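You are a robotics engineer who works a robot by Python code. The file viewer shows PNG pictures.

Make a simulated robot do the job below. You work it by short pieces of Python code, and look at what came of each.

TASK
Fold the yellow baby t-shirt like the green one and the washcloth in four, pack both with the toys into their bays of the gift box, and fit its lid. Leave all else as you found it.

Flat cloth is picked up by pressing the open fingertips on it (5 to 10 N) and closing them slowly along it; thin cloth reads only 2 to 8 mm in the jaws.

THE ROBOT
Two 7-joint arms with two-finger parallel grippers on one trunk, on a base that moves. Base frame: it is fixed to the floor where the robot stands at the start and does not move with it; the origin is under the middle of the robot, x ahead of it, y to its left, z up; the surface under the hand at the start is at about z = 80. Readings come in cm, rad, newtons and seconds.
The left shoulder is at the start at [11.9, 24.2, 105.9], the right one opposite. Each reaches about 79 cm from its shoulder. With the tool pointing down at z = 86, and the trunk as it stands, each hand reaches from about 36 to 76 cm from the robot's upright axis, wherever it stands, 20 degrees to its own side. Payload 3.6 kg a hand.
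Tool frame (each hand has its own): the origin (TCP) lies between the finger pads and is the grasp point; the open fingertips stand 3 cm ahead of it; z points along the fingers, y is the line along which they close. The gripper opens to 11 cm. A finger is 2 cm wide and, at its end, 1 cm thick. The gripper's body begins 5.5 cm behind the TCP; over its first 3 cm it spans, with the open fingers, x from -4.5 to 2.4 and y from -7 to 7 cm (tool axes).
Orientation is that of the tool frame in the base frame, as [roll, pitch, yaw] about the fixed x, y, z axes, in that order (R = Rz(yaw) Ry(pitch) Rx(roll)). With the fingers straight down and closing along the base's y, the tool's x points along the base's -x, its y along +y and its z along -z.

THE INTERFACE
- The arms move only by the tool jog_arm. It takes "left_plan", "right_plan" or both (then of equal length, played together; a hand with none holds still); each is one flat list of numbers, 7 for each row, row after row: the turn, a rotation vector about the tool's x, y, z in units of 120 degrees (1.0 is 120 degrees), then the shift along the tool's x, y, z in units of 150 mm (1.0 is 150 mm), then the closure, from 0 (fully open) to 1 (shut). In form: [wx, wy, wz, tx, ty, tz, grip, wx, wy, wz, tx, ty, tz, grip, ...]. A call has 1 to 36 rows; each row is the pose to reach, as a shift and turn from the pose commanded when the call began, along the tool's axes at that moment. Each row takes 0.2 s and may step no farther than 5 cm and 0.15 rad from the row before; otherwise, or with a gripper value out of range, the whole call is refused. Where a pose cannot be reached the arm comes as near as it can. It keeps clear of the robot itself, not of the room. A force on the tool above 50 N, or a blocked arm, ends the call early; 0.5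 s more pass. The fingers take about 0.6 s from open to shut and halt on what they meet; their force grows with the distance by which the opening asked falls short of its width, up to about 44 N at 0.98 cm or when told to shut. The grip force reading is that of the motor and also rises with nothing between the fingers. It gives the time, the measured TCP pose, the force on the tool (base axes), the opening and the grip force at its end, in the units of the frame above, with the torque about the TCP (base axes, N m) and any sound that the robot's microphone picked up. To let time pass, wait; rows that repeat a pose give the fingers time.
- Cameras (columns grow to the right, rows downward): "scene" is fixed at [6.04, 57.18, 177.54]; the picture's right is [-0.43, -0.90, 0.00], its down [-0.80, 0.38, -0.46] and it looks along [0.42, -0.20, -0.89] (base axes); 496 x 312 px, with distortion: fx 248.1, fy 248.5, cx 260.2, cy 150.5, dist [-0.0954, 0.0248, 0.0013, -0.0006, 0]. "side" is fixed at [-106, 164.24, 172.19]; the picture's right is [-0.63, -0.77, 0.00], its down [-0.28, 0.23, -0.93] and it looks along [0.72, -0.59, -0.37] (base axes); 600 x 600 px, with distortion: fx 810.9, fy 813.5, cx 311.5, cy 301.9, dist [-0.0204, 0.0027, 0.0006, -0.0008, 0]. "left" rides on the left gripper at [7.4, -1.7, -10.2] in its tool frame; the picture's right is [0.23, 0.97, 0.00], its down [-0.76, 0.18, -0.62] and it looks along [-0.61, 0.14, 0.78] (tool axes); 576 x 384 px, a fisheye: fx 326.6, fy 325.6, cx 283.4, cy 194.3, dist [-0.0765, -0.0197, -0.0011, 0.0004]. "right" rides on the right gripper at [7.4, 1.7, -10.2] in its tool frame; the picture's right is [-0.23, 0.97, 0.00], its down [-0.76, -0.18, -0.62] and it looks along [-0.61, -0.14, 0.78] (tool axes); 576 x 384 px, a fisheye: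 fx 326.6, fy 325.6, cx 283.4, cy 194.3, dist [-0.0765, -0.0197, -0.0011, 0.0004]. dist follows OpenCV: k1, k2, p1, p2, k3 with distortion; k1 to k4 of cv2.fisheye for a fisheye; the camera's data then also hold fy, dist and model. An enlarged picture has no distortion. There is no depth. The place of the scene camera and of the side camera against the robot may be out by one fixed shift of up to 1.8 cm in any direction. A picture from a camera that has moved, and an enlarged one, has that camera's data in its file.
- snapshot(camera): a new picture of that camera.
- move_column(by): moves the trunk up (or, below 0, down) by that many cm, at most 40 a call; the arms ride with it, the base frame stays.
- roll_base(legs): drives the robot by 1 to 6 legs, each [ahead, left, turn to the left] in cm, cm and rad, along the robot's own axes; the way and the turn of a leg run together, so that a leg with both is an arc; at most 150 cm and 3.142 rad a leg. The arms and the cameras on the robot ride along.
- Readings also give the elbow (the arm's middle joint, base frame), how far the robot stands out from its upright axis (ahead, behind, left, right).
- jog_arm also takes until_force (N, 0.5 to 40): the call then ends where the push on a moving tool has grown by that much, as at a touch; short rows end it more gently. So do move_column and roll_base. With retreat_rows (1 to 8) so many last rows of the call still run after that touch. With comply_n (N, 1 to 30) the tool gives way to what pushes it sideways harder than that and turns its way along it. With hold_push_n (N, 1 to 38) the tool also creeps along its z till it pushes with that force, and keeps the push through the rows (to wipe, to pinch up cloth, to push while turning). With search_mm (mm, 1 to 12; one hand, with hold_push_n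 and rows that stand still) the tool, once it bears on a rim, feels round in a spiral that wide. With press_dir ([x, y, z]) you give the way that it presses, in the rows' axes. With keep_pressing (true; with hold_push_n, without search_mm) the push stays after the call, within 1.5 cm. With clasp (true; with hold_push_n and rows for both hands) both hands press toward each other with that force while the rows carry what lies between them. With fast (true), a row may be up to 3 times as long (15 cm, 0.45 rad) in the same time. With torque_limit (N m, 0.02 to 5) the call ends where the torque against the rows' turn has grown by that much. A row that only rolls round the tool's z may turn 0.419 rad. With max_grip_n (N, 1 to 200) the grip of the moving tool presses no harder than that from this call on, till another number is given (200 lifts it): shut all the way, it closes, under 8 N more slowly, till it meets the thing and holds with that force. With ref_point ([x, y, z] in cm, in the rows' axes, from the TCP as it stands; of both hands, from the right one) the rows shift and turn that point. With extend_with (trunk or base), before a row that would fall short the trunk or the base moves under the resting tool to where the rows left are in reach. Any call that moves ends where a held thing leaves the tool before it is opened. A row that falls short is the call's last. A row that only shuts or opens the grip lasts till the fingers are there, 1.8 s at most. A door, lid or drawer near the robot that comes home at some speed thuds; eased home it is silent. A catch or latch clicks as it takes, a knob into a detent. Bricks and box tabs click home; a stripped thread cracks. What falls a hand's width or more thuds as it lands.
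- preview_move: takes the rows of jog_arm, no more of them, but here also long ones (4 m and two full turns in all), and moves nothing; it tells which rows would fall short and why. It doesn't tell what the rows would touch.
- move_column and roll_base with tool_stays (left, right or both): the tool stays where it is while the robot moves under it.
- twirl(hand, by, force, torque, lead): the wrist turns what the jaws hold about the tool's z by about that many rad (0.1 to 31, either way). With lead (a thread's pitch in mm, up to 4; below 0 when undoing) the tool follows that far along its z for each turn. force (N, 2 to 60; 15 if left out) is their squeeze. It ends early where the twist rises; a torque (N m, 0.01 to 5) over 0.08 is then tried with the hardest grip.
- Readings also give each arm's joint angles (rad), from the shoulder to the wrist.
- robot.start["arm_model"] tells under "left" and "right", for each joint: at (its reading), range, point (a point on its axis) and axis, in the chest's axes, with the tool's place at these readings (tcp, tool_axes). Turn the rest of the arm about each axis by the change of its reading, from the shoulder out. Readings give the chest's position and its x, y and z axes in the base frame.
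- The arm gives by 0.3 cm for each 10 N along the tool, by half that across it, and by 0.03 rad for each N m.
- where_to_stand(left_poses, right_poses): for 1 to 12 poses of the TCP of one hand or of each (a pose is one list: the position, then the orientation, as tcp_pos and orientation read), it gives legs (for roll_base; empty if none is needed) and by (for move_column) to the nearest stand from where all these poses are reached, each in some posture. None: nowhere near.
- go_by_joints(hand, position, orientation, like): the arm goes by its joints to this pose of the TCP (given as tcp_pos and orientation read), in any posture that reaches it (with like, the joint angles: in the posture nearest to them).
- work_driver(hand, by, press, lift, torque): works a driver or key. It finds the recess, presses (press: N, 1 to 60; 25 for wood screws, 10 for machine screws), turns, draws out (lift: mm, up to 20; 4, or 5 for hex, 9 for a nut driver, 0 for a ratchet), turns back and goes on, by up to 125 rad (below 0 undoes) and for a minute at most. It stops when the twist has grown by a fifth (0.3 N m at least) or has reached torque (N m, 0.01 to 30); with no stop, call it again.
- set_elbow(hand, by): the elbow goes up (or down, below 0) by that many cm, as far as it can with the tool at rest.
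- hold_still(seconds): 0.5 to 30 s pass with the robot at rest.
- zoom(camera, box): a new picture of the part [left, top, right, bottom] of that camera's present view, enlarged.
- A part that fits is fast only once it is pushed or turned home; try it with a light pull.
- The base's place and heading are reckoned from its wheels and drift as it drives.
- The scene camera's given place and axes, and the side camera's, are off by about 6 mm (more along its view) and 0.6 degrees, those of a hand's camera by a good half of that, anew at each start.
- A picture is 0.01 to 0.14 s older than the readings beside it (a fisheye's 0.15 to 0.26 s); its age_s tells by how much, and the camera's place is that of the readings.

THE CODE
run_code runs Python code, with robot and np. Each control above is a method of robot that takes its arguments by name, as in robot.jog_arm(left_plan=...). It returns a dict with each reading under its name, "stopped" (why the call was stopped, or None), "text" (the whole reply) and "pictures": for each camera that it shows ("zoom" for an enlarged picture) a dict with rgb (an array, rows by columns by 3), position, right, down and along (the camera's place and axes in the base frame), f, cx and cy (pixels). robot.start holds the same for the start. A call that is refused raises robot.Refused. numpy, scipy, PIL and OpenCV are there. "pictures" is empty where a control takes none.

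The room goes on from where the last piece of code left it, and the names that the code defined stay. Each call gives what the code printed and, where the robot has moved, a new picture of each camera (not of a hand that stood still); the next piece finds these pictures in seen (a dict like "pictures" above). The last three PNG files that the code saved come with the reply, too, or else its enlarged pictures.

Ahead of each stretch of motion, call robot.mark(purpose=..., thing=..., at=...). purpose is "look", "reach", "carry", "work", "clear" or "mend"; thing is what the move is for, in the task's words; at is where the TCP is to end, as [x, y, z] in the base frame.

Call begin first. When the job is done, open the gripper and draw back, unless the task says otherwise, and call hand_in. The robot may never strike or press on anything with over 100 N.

Request:
begin()

```text
The code runs in /workdir/runs/start0.
time: 0.0
left_tcp_pos: [39.88, 41.39, 98.04]
left_orientation: [-3.133, -0.004, 3.136]
left_force: [0.0, 0.0, 0.0]
left_moment: [0.0, 0.0, 0.0]
left_opening: 11.0
left_grasp_force: 0.1
left_joint angles: [1.333, 1.482, -0.627, 2.108, 2.8, -2.557, 1.672]
left_elbow: [17.01, 55.11, 105.71]
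right_tcp_pos: [56.43, -35.29, 99.09]
right_orientation: [-3.136, 0.0, -3.135]
right_force: [0.0, 0.0, 0.0]
right_moment: [0.0, 0.0, 0.0]
right_opening: 11.0
right_grasp_force: 0.0
right_joint angles: [2.176, 0.963, -1.649, 1.529, 2.524, -2.204, 1.347]
right_elbow: [31.18, -48.11, 112.1]
trunk travel left (down, up): [-17.7, 58.6]
robot x, y, heading: [0.05, 0.36, -0.0]
stands out: [62.0, 28.0, 62.0, 55.0]
chest position: [10.08, 0.01, 106.39]
chest axes: [[0.9603, 0.0, -0.279], [0.0, 1.0, 0.0], [0.279, 0.0, 0.9603]]
at 0 s; pictures: scene, right, left, side
```

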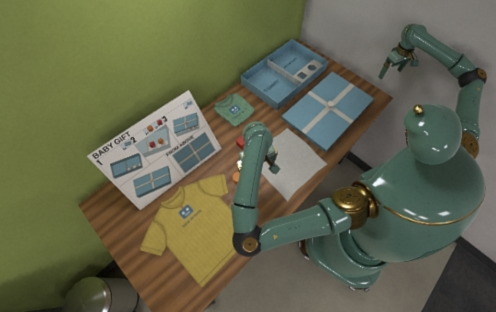

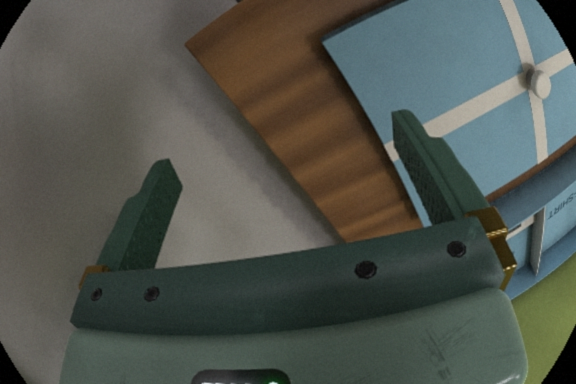

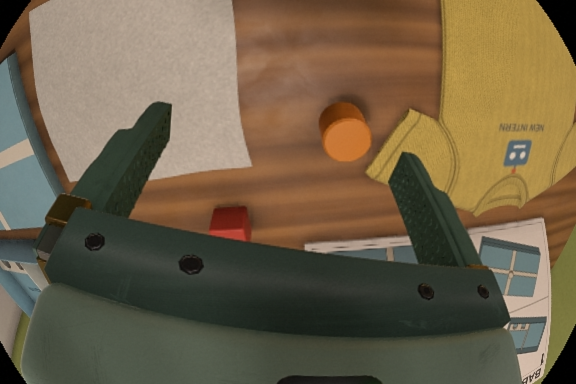

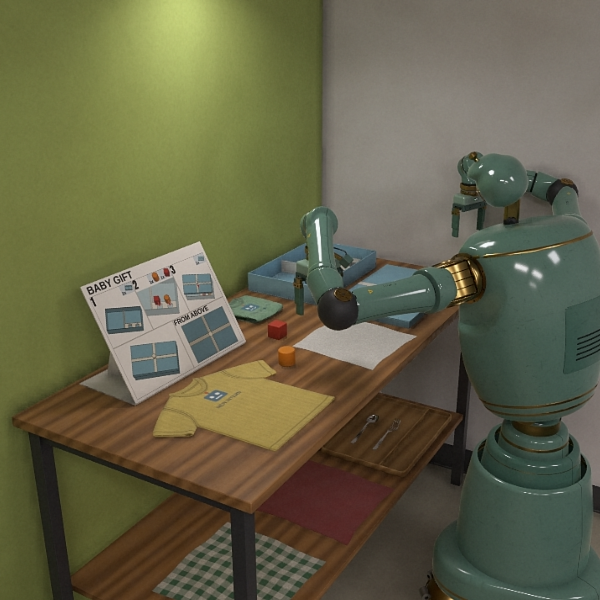

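```python
from PIL import Image
import cv2
print(robot.start.keys())
print({k:(v if k!='rgb' else v.shape) for k,v in robot.start['pictures']['scene'].items()})
print(robot.start['arm_model'])
z1=robot.zoom(camera='side',box=[70,230,260,420])
z2=robot.zoom(camera='scene',box=[80,80,230,220])
z3=robot.zoom(camera='scene',box=[205,30,385,160])
print({k:(v if k!='rgb' else v.shape) for k,v in z1['pictures']['zoom'].items()})
```

```text
dict_keys(['stopped', 'text', 'time', 'left_tcp_pos', 'left_orientation', 'left_force', 'left_moment', 'left_opening', 'left_grasp_force', 'left_joint angles', 'left_elbow', 'right_tcp_pos', 'right_orientation', 'right_force', 'right_moment', 'right_opening', 'right_grasp_force', 'right_joint angles', 'right_elbow', 'trunk travel left (down, up)', 'robot x, y, heading', 'stands out', 'chest position', 'chest axes', 'pictures', 'arm_model'])
{'position': array([  6.04,  57.18, 177.54]), 'right': array([-0.4293, -0.9032,  0.    ]), 'down': array([-0.8004,  0.3804, -0.4633]), 'along': array([ 0.4184, -0.1989, -0.8862]), 'f': 248.1, 'cx': 260.2, 'cy': 150.5, 'fy': 248.5, 'dist': array([-0.0954,  0.0248,  0.0013, -0.0006,  0.    ]), 'model': 'radial', 'age_s': 0.08, 'rgb': (312, 496, 3)}
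{'left': {'at': [1.33326, 1.48231, -0.62605, 2.10923, 2.79916, -2.55778, 1.67115], 'range': [[-1.15192, 2.96706], [-0.40143, 2.56563], [-2.56563, 2.56563], [0.03491, 2.51327], [-2.86234, 2.86234], [-2.86234, 2.86234], [-3.00197, 3.00197]], 'point': [[1.93, 17.36, 0.01], [1.93, 24.17, 0.01], [2.73, 33.49, -0.18], [6.82, 55.09, 1.27], [13.75, 52.39, 7.43], [25.63, 41.52, 18.58], [27.14, 41.48, 13.3]], 'axis': [[0.0, -1.0, 0.0], [0.2347, 0.0, 0.9721], [-0.0858, -0.9961, 0.0207], [0.6471, -0.0715, -0.759], [-0.6064, 0.5551, -0.5693], [-0.9655, 0.0951, 0.2425], [-0.2758, 0.0082, 0.9612]], 'slides': [False, False, False, False, False, False, False], 'tcp': [30.87, 41.37, 0.32], 'tool_axes': [[-0.9612, 0.0049, -0.2758], [0.0069, 1.0, -0.0065], [0.2758, -0.0082, -0.9612]]}, 'right': {'at': [2.1759, 0.9636, -1.64899, 1.52926, 2.52357, -2.20522, 1.34792], 'range': [[-1.15192, 2.96706], [-0.40143, 2.56563], [-2.56563, 2.56563], [0.03491, 2.51327], [-2.86234, 2.86234], [-2.86234, 2.86234], [-3.00197, 3.00197]], 'point': [[1.93, -17.37, 0.01], [1.93, -24.18, 0.01], [6.32, -31.86, 3.05], [18.66, -48.14, 11.32], [26.72, -45.68, 16.04], [41.15, -35.21, 24.17], [42.69, -35.24, 18.89]], 'axis': [[0.0, -1.0, 0.0], [0.5694, 0.0, -0.8221], [0.4691, -0.8212, 0.3249], [-0.5149, 0.0446, 0.8561], [0.7364, 0.5342, 0.4151], [0.9519, -0.1878, -0.2421], [0.2805, -0.0044, -0.9599]], 'slides': [False, False, False, False, False, False, False], 'tcp': [46.48, -35.3, 5.93], 'tool_axes': [[-0.9599, -0.0069, -0.2804], [-0.0053, 1.0, -0.0061], [0.2805, -0.0044, -0.9599]]}}
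{'position': array([-106.  ,  164.24,  172.19]), 'right': array([-0.6342, -0.7732,  0.    ]), 'down': array([-0.2847,  0.2335, -0.9297]), 'along': array([ 0.7189, -0.5896, -0.3682]), 'f': 2556.4, 'cx': 762.2, 'cy': 227.4, 'age_s': 0.08, 'rgb': (600, 600, 3)}
at 0 s; pictures: 002_zoom.png, 003_zoom.png, 004_zoom.png
```

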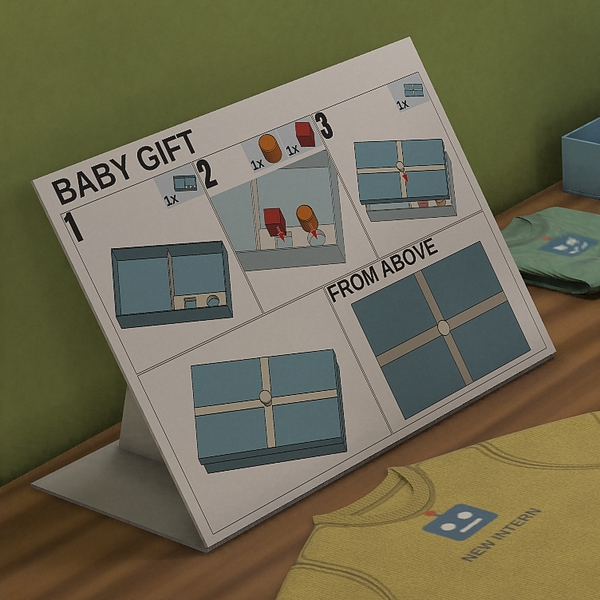

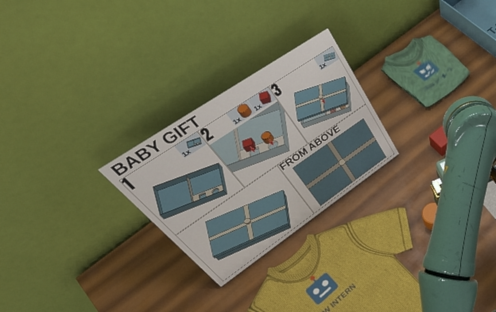

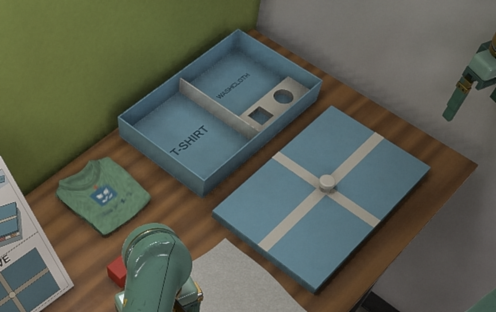

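```python
def save(p,name,scale=1):
    im=Image.fromarray(p['rgb'] if isinstance(p,dict) else p)
    if scale!=1: im=im.resize((int(im.width*scale),int(im.height*scale)),Image.LANCZOS)
    im.save(name)
def Z(cam,box):
    return robot.zoom(camera=cam,box=box)['pictures']['zoom']
g1=Z('scene',[205,85,265,135]); g2=Z('side',[210,270,310,350]); s1=Z('scene',[130,165,260,295])
print(g1['rgb'].shape,g2['rgb'].shape,s1['rgb'].shape)
save(g1,'a.png',2);save(g2,'b.png',1.5);save(s1,'c.png',2)
```

```text
(312, 496, 3) (600, 600, 3) (312, 496, 3)
at 0 s; pictures: a.png, b.png, c.png
```

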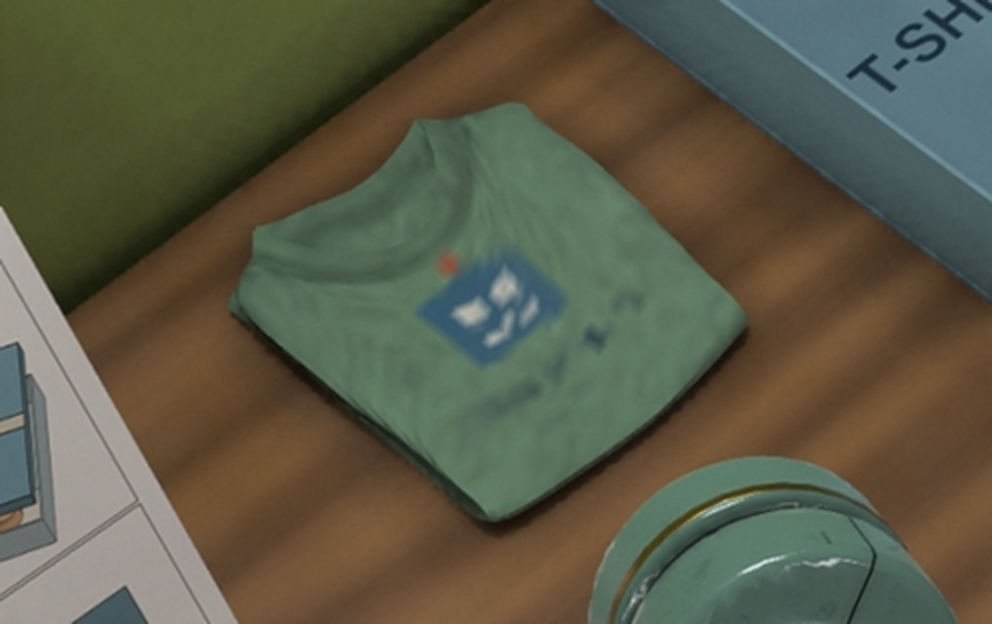

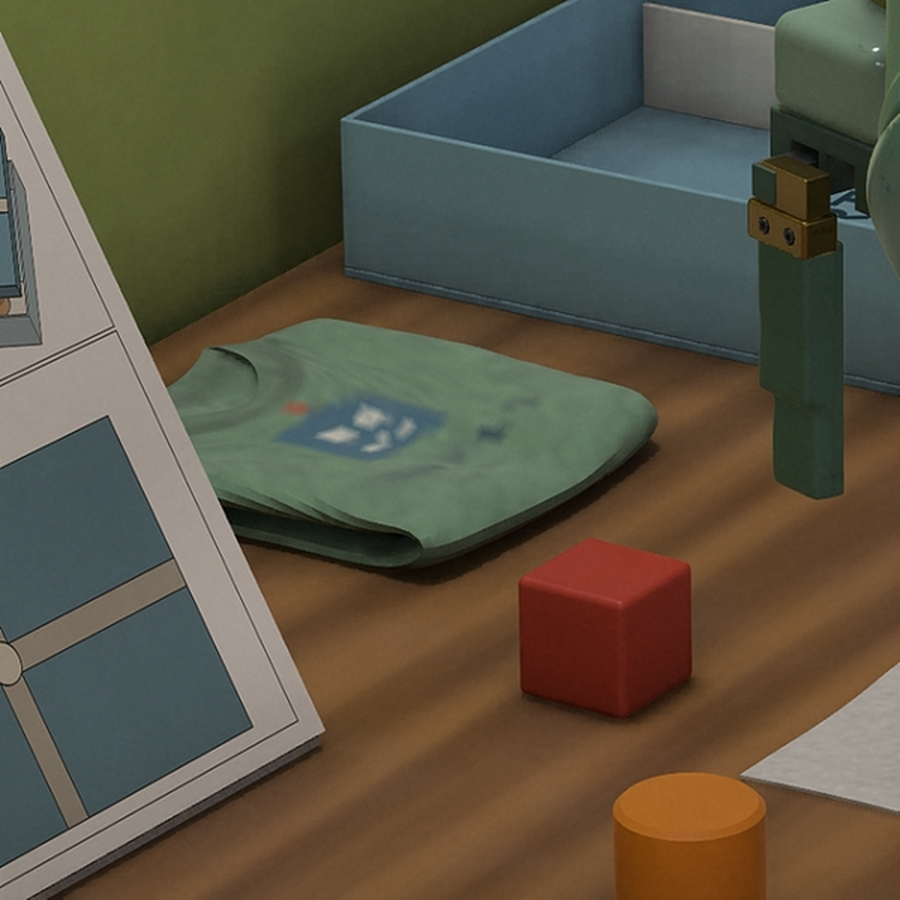

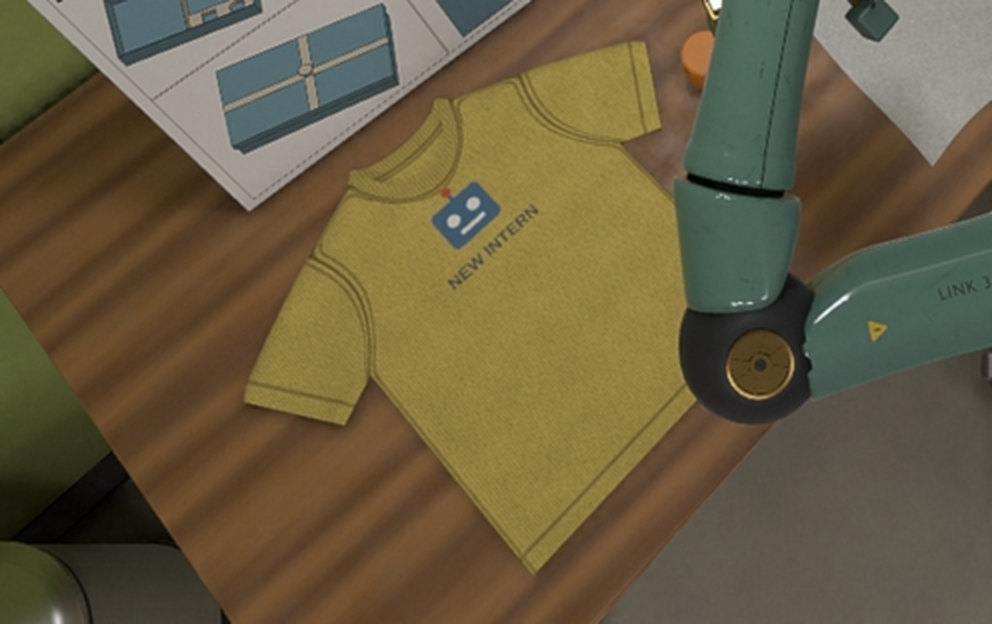

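```python
from PIL import ImageDraw
from scipy.spatial.transform import Rotation as Rot
np.set_printoptions(precision=2,suppress=True,linewidth=150)
def KD(p):
    K=np.array([[p['f'],0,p['cx']],[0,p.get('fy',p['f']),p['cy']],[0,0,1.]])
    return K,(np.array(p['dist'],float) if 'dist' in p and p['dist'] is not None else None),p.get('model',None)
def proj(p,P):
    P=np.atleast_2d(np.array(P,float)); R=np.array([p['right'],p['down'],p['along']])
    C=(P-np.array(p['position']))@R.T
    K,D,m=KD(p)
    if D is None or len(D)==0:
        x=C[:,0]/C[:,2];y=C[:,1]/C[:,2]
    elif len(D)==4:
        r=np.hypot(C[:,0],C[:,1])+1e-9; th=np.arctan2(r,C[:,2]); td=th*(1+D[0]*th**2+D[1]*th**4+D[2]*th**6+D[3]*th**8)
        x=C[:,0]/r*td;y=C[:,1]/r*td
        x[th>1.25]=1e3
    else:
        a=C[:,0]/C[:,2];b=C[:,1]/C[:,2];r2=a*a+b*b;k=1+D[0]*r2+D[1]*r2**2+D[4]*r2**3
        x=a*k+2*D[2]*a*b+D[3]*(r2+2*a*a);y=b*k+D[2]*(r2+2*b*b)+2*D[3]*a*b
    return np.stack([K[0,0]*x+K[0,2],K[1,1]*y+K[1,2]],1)
def ray(p,uv):
    uv=np.atleast_2d(np.array(uv,float));K,D,m=KD(p)
    if D is None or len(D)==0: n=(uv-K[:2,2])/[K[0,0],K[1,1]]
    elif len(D)==4: n=cv2.fisheye.undistortPoints(uv[:,None,:],K,D)[:,0]
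    else: n=cv2.undistortPoints(uv[:,None,:],K,D)[:,0]
    R=np.array([p['right'],p['down'],p['along']]); d=np.c_[n,np.ones(len(n))]@R
    return d/np.linalg.norm(d,axis=1,keepdims=True)
def hit(p,uv,z=80):
    d=ray(p,uv);o=np.array(p['position']);return o+d*((z-o[2])/d[:,2])[:,None]
def tri(obs):
    A=np.zeros((3,3));b=np.zeros(3)
    for p,uv in obs:
        d=ray(p,uv)[0];M=np.eye(3)-np.outer(d,d);A+=M;b+=M@np.array(p['position'])
    X=np.linalg.solve(A,b)
    err=[np.linalg.norm(np.cross(X-np.array(p['position']),ray(p,uv)[0])) for p,uv in obs]
    return X,np.array(err)
def ortho(p,x0,x1,y0,y1,z=80,s=10,grid=5,name=None):
    # picture: up = +x, left = +y
    H=int((x1-x0)*s);W=int((y1-y0)*s)
    X=x1-(np.arange(H)+.5)/s;Y=y1-(np.arange(W)+.5)/s
    XX,YY=np.meshgrid(X,Y,indexing='ij')
    uv=proj(p,np.c_[XX.ravel(),YY.ravel(),np.full(H*W,z)]).astype(np.float32).reshape(H,W,2)
    im=cv2.remap(p['rgb'],uv[...,0],uv[...,1],cv2.INTER_CUBIC)
    raw=im.copy()
    if grid:
        I=Image.fromarray(im).convert('RGBA');O=Image.new('RGBA',I.size,(0,0,0,0));d=ImageDraw.Draw(O)
        for x in np.arange(np.ceil(x0/grid)*grid,x1,grid):
            d.line([0,(x1-x)*s,W,(x1-x)*s],fill=(255,255,255,70));d.text((2,(x1-x)*s-11),'%g'%x,fill=(255,255,0,255))
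        for y in np.arange(np.ceil(y0/grid)*grid,y1,grid):
            d.line([(y1-y)*s,0,(y1-y)*s,H],fill=(255,255,255,70));d.text(((y1-y)*s+2,2),'%g'%y,fill=(255,255,0,255))
        im=np.array(Image.alpha_composite(I,O).convert('RGB'))
    if name: Image.fromarray(im).save(name)
    return im
P0=robot.start['pictures']
ortho(P0['scene'],15,100,-50,110,s=9,grid=10,name='a.png')
ortho(P0['side'],15,100,-50,110,s=9,grid=10,name='b.png')
ortho(P0['left'],15,100,-10,100,s=9,grid=10,name='c.png');
```

```text
at 0 s; pictures: a.png, b.png, c.png
```

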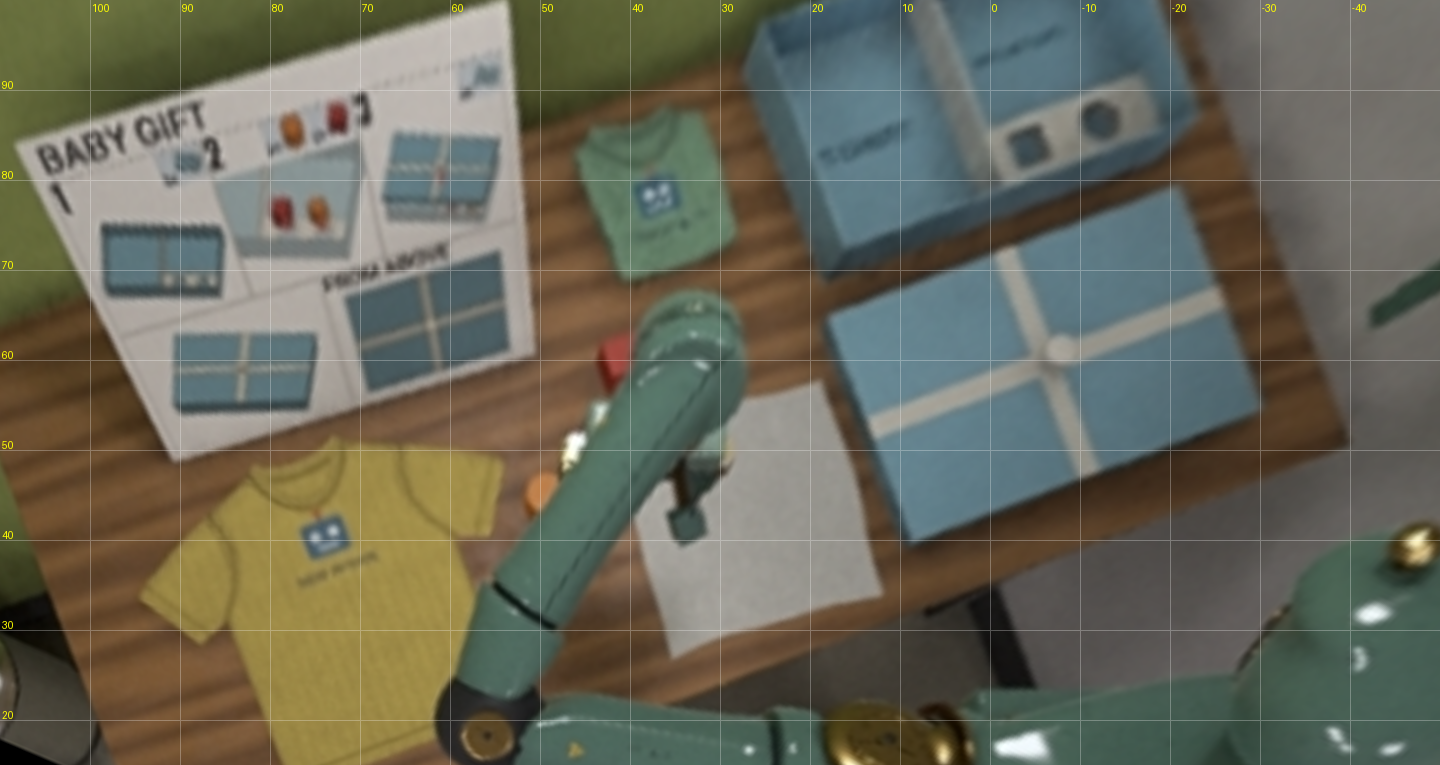

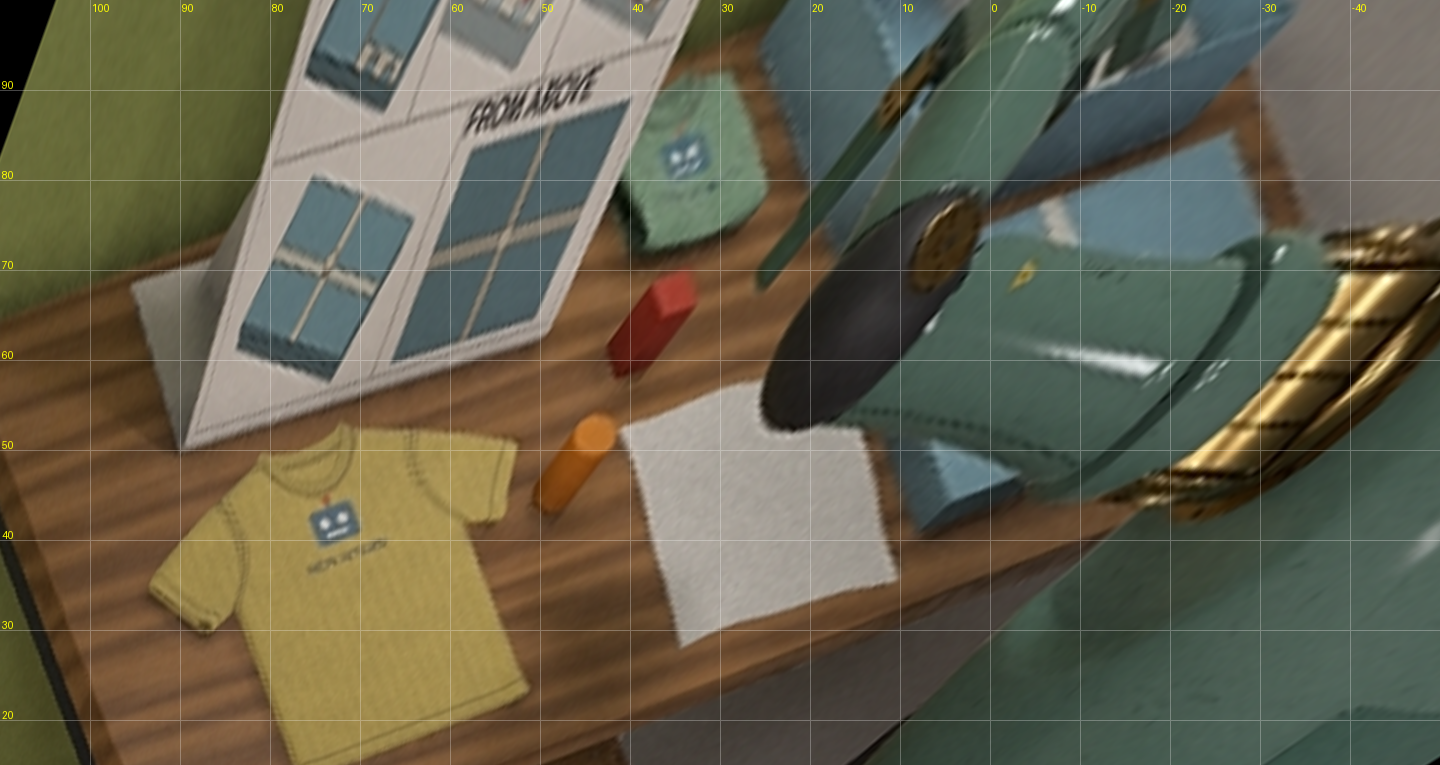

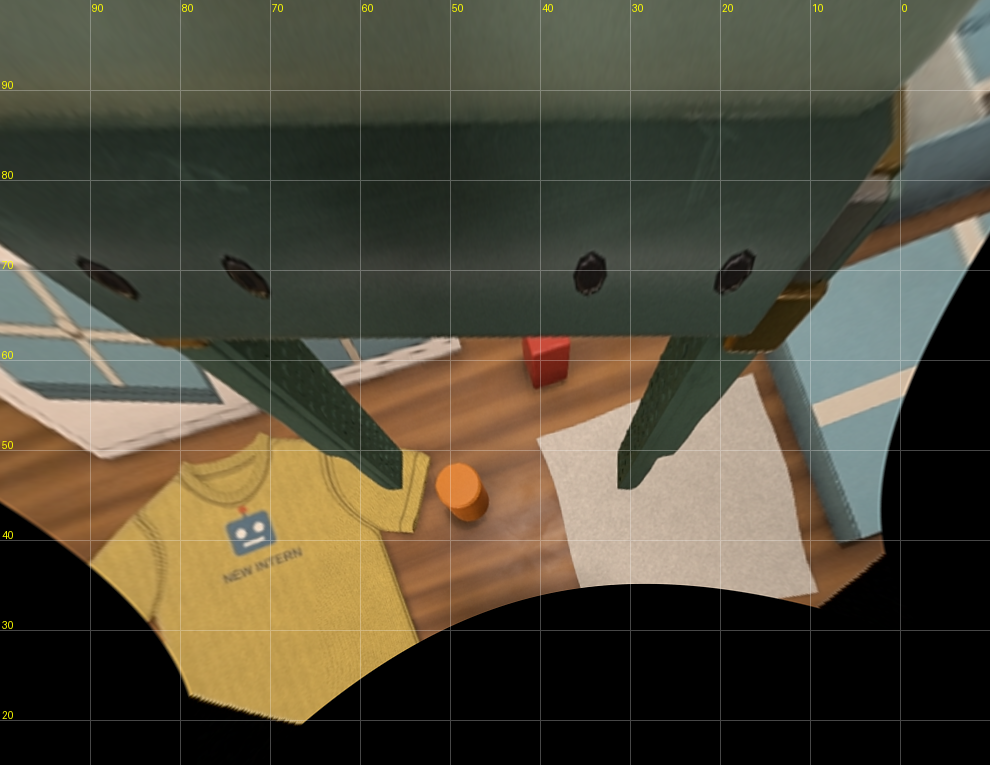

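```python
import time
TH=np.radians(20.0)
def RT():
    return np.array([[np.cos(TH),-np.sin(TH),0],[np.sin(TH),np.cos(TH),0],[0,0,1]])
def T2B(P): return np.array(P,float)@RT().T
def B2T(P): return np.array(P,float)@RT()
CORR={}
def fix(p,cam):
    if cam not in CORR: return p
    dp,dr=CORR[cam];R=Rot.from_rotvec(dr).as_matrix();q=dict(p)
    q['position']=np.array(p['position'])+dp
    for k in('right','down','along'): q[k]=R@np.array(p[k])
    return q
def tiles(cam,box,k=4):
    W,H={'scene':(496,312),'side':(600,600)}.get(cam,(576,384))
    w,h=W/k,H/k;out=[]
    nx=int(np.ceil((box[2]-box[0])/(w*.88)));ny=int(np.ceil((box[3]-box[1])/(h*.88)))
    for i in range(nx):
        for j in range(ny):
            cx=box[0]+(box[2]-box[0])*(i+.5)/nx;cy=box[1]+(box[3]-box[1])*(j+.5)/ny
            l=min(max(cx-w/2,0),W-w);t=min(max(cy-h/2,0),H-h)
            out.append(Z(cam,[l,t,l+w,t+h]))
    return out
def orthoT(ps,u0,u1,v0,v1,z=80,s=20,grid=5,name=None,cam=None,pts=None):
    if isinstance(ps,dict): ps=[ps]
    H=int((u1-u0)*s);W=int((v1-v0)*s)
    U=u1-(np.arange(H)+.5)/s;V=v1-(np.arange(W)+.5)/s
    UU,VV=np.meshgrid(U,V,indexing='ij');P=T2B(np.c_[UU.ravel(),VV.ravel(),np.full(H*W,z)])
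    im=np.zeros((H,W,3),np.uint8);best=np.zeros((H,W))
    for p in ps:
        p=fix(p,cam)
        uv=proj(p,P).astype(np.float32).reshape(H,W,2);h,w=p['rgb'].shape[:2]
        sc=np.minimum(np.minimum(uv[...,0],w-1-uv[...,0]),np.minimum(uv[...,1],h-1-uv[...,1]))
        m=sc>best
        if m.any():
            r=cv2.remap(p['rgb'],uv[...,0],uv[...,1],cv2.INTER_CUBIC);im[m]=r[m];best[m]=sc[m]
    if grid:
        I=Image.fromarray(im).convert('RGBA');O=Image.new('RGBA',I.size,(0,0,0,0));d=ImageDraw.Draw(O)
        for x in np.arange(np.ceil(u0/grid)*grid,u1,grid):
            d.line([0,(u1-x)*s,W,(u1-x)*s],fill=(255,255,255,60));d.text((2,(u1-x)*s-11),'%g'%x,fill=(0,255,255,255))
        for y in np.arange(np.ceil(v0/grid)*grid,v1,grid):
            d.line([(v1-y)*s,0,(v1-y)*s,H],fill=(255,255,255,60));d.text(((v1-y)*s+2,2),'%g'%y,fill=(0,255,255,255))
        for q in (pts if pts is not None else []):
            a,b=(v1-q[1])*s,(u1-q[0])*s;d.ellipse([a-3,b-3,a+3,b+3],outline=(255,0,255,255),width=2)
        im=np.array(Image.alpha_composite(I,O).convert('RGB'))
    if name: Image.fromarray(im).save(name)
    return im
t=time.time()
TS0=tiles('scene',[70,30,400,312],5);TD0=tiles('side',[0,230,470,530],5)
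print(len(TS0),len(TD0),time.time()-t)
orthoT(TS0,28,85,15,92,s=18,name='a.png');orthoT(TD0,28,85,15,92,s=18,name='b.png');orthoT(TS0,28,105,-60,25,s=15,name='c.png');
```

```text
24 15 17.4751398563385
at 0 s; pictures: a.png, b.png, c.png
```

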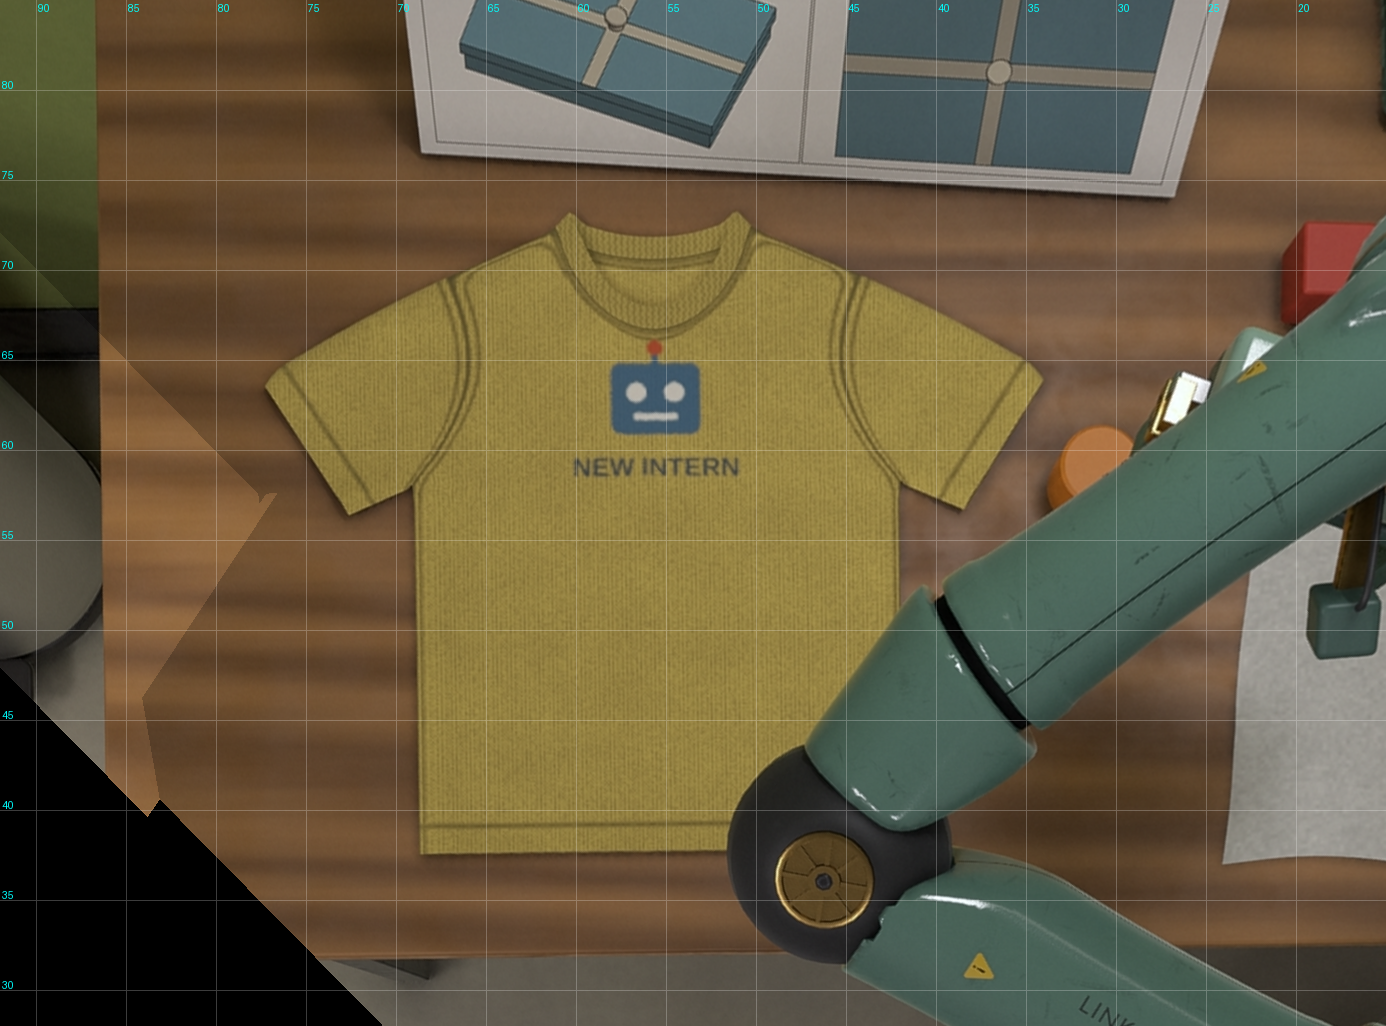

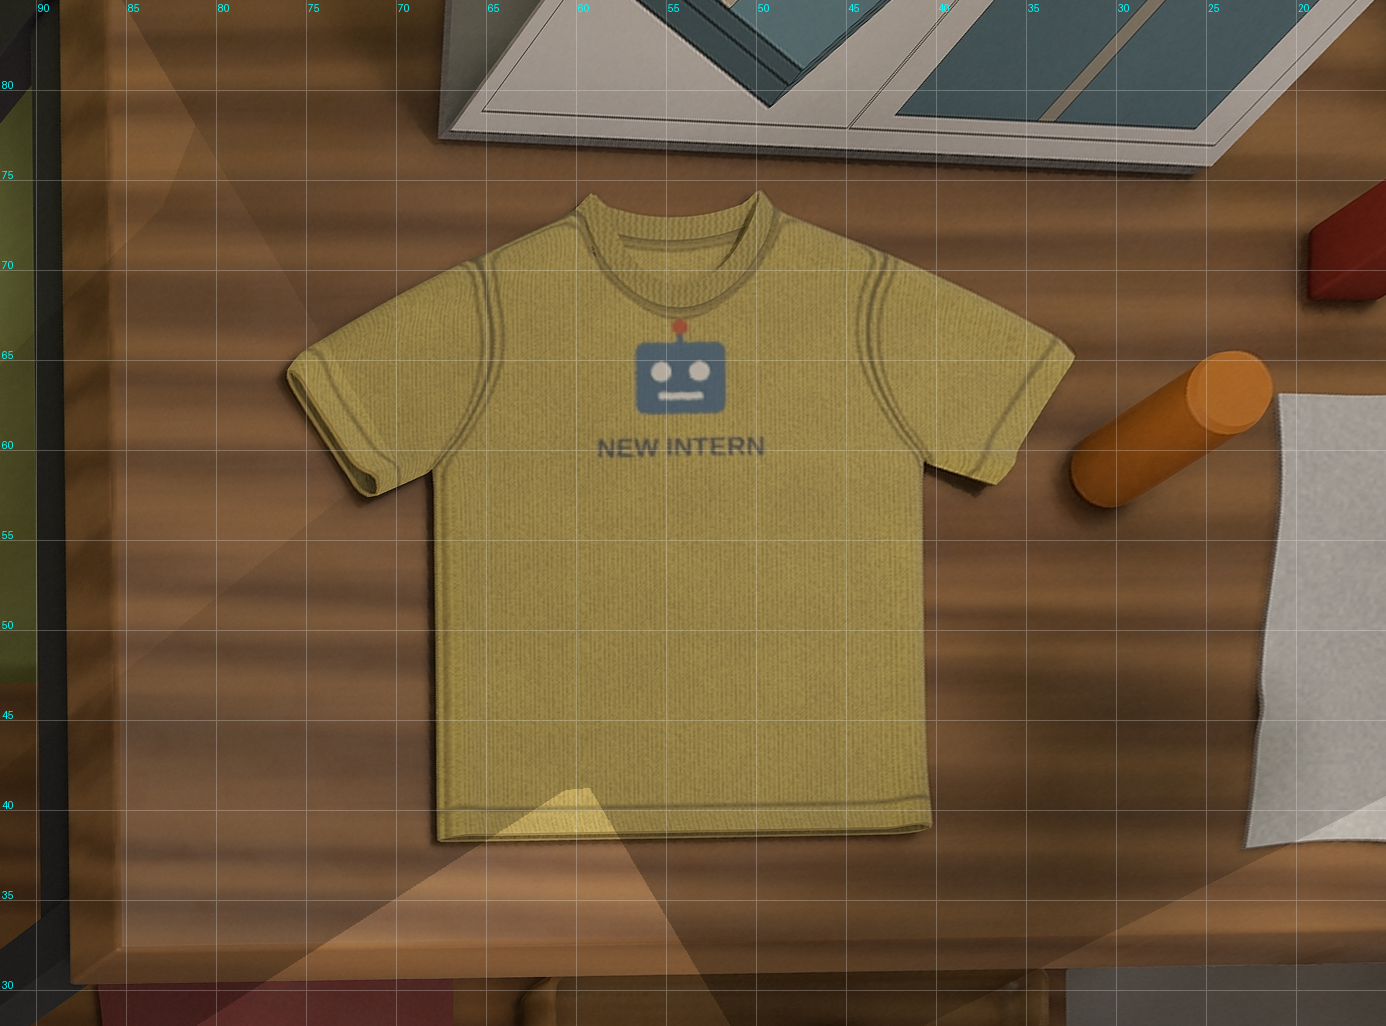

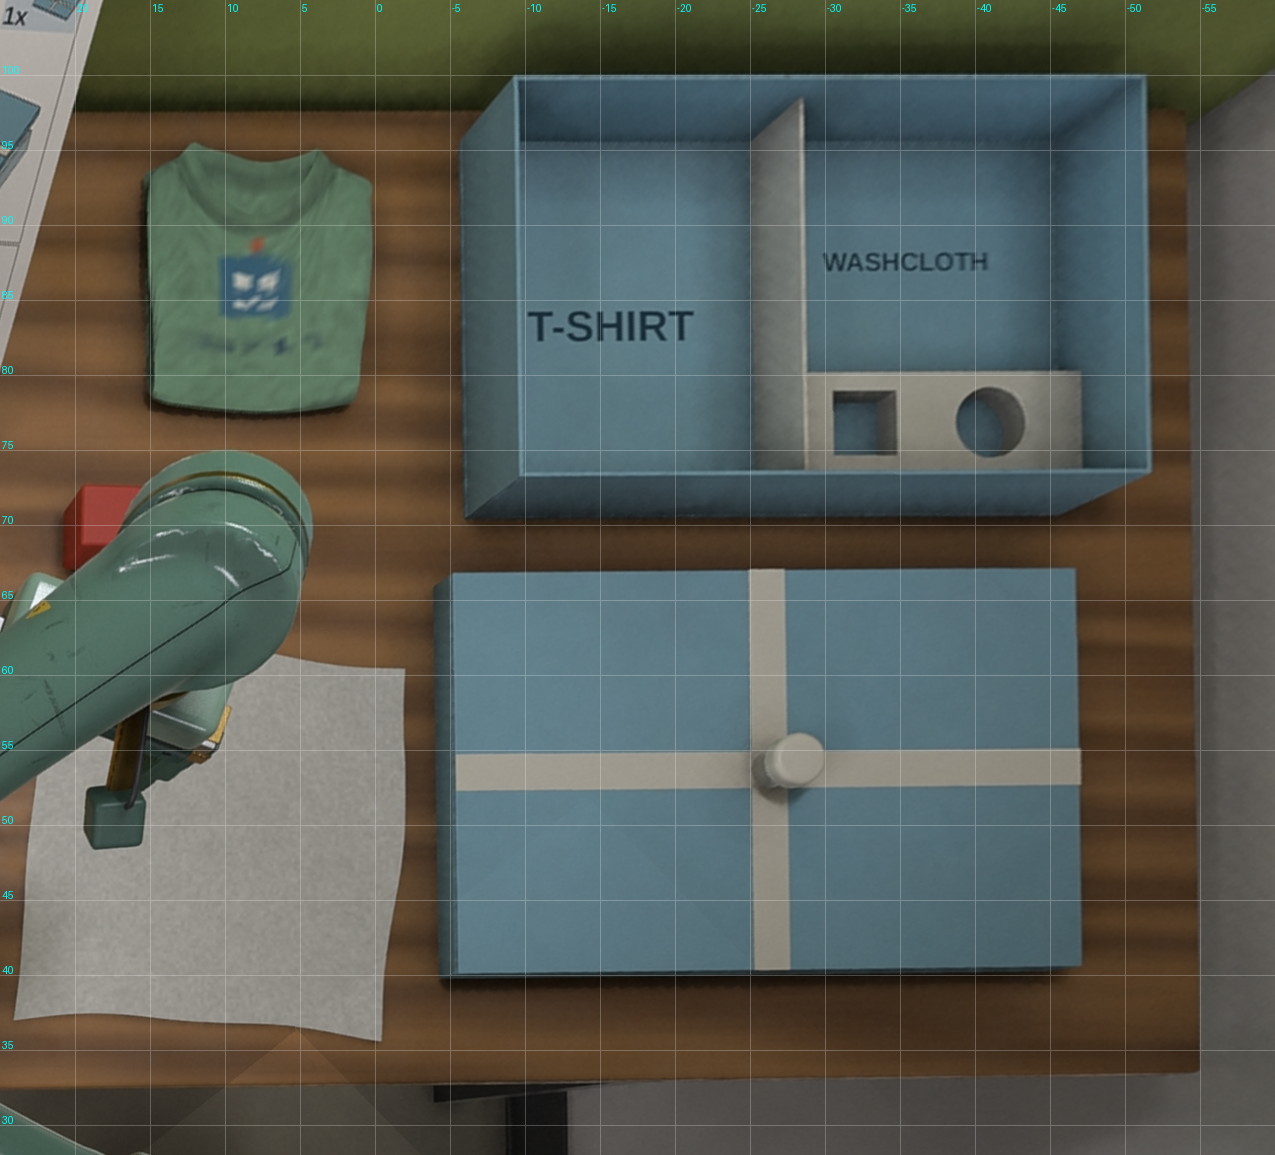

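```python
TL0=tiles('left',[0,0,576,300],2.5);TR0=tiles('right',[170,0,576,300],2.5)
orthoT(TL0,35,85,-10,75,s=18,name='a.png');orthoT(TR0,28,105,-60,-10,s=15,name='b.png');orthoT(TD0,28,105,-60,25,s=15,name='c.png');
```

```text
at 0 s; pictures: a.png, b.png, c.png
```

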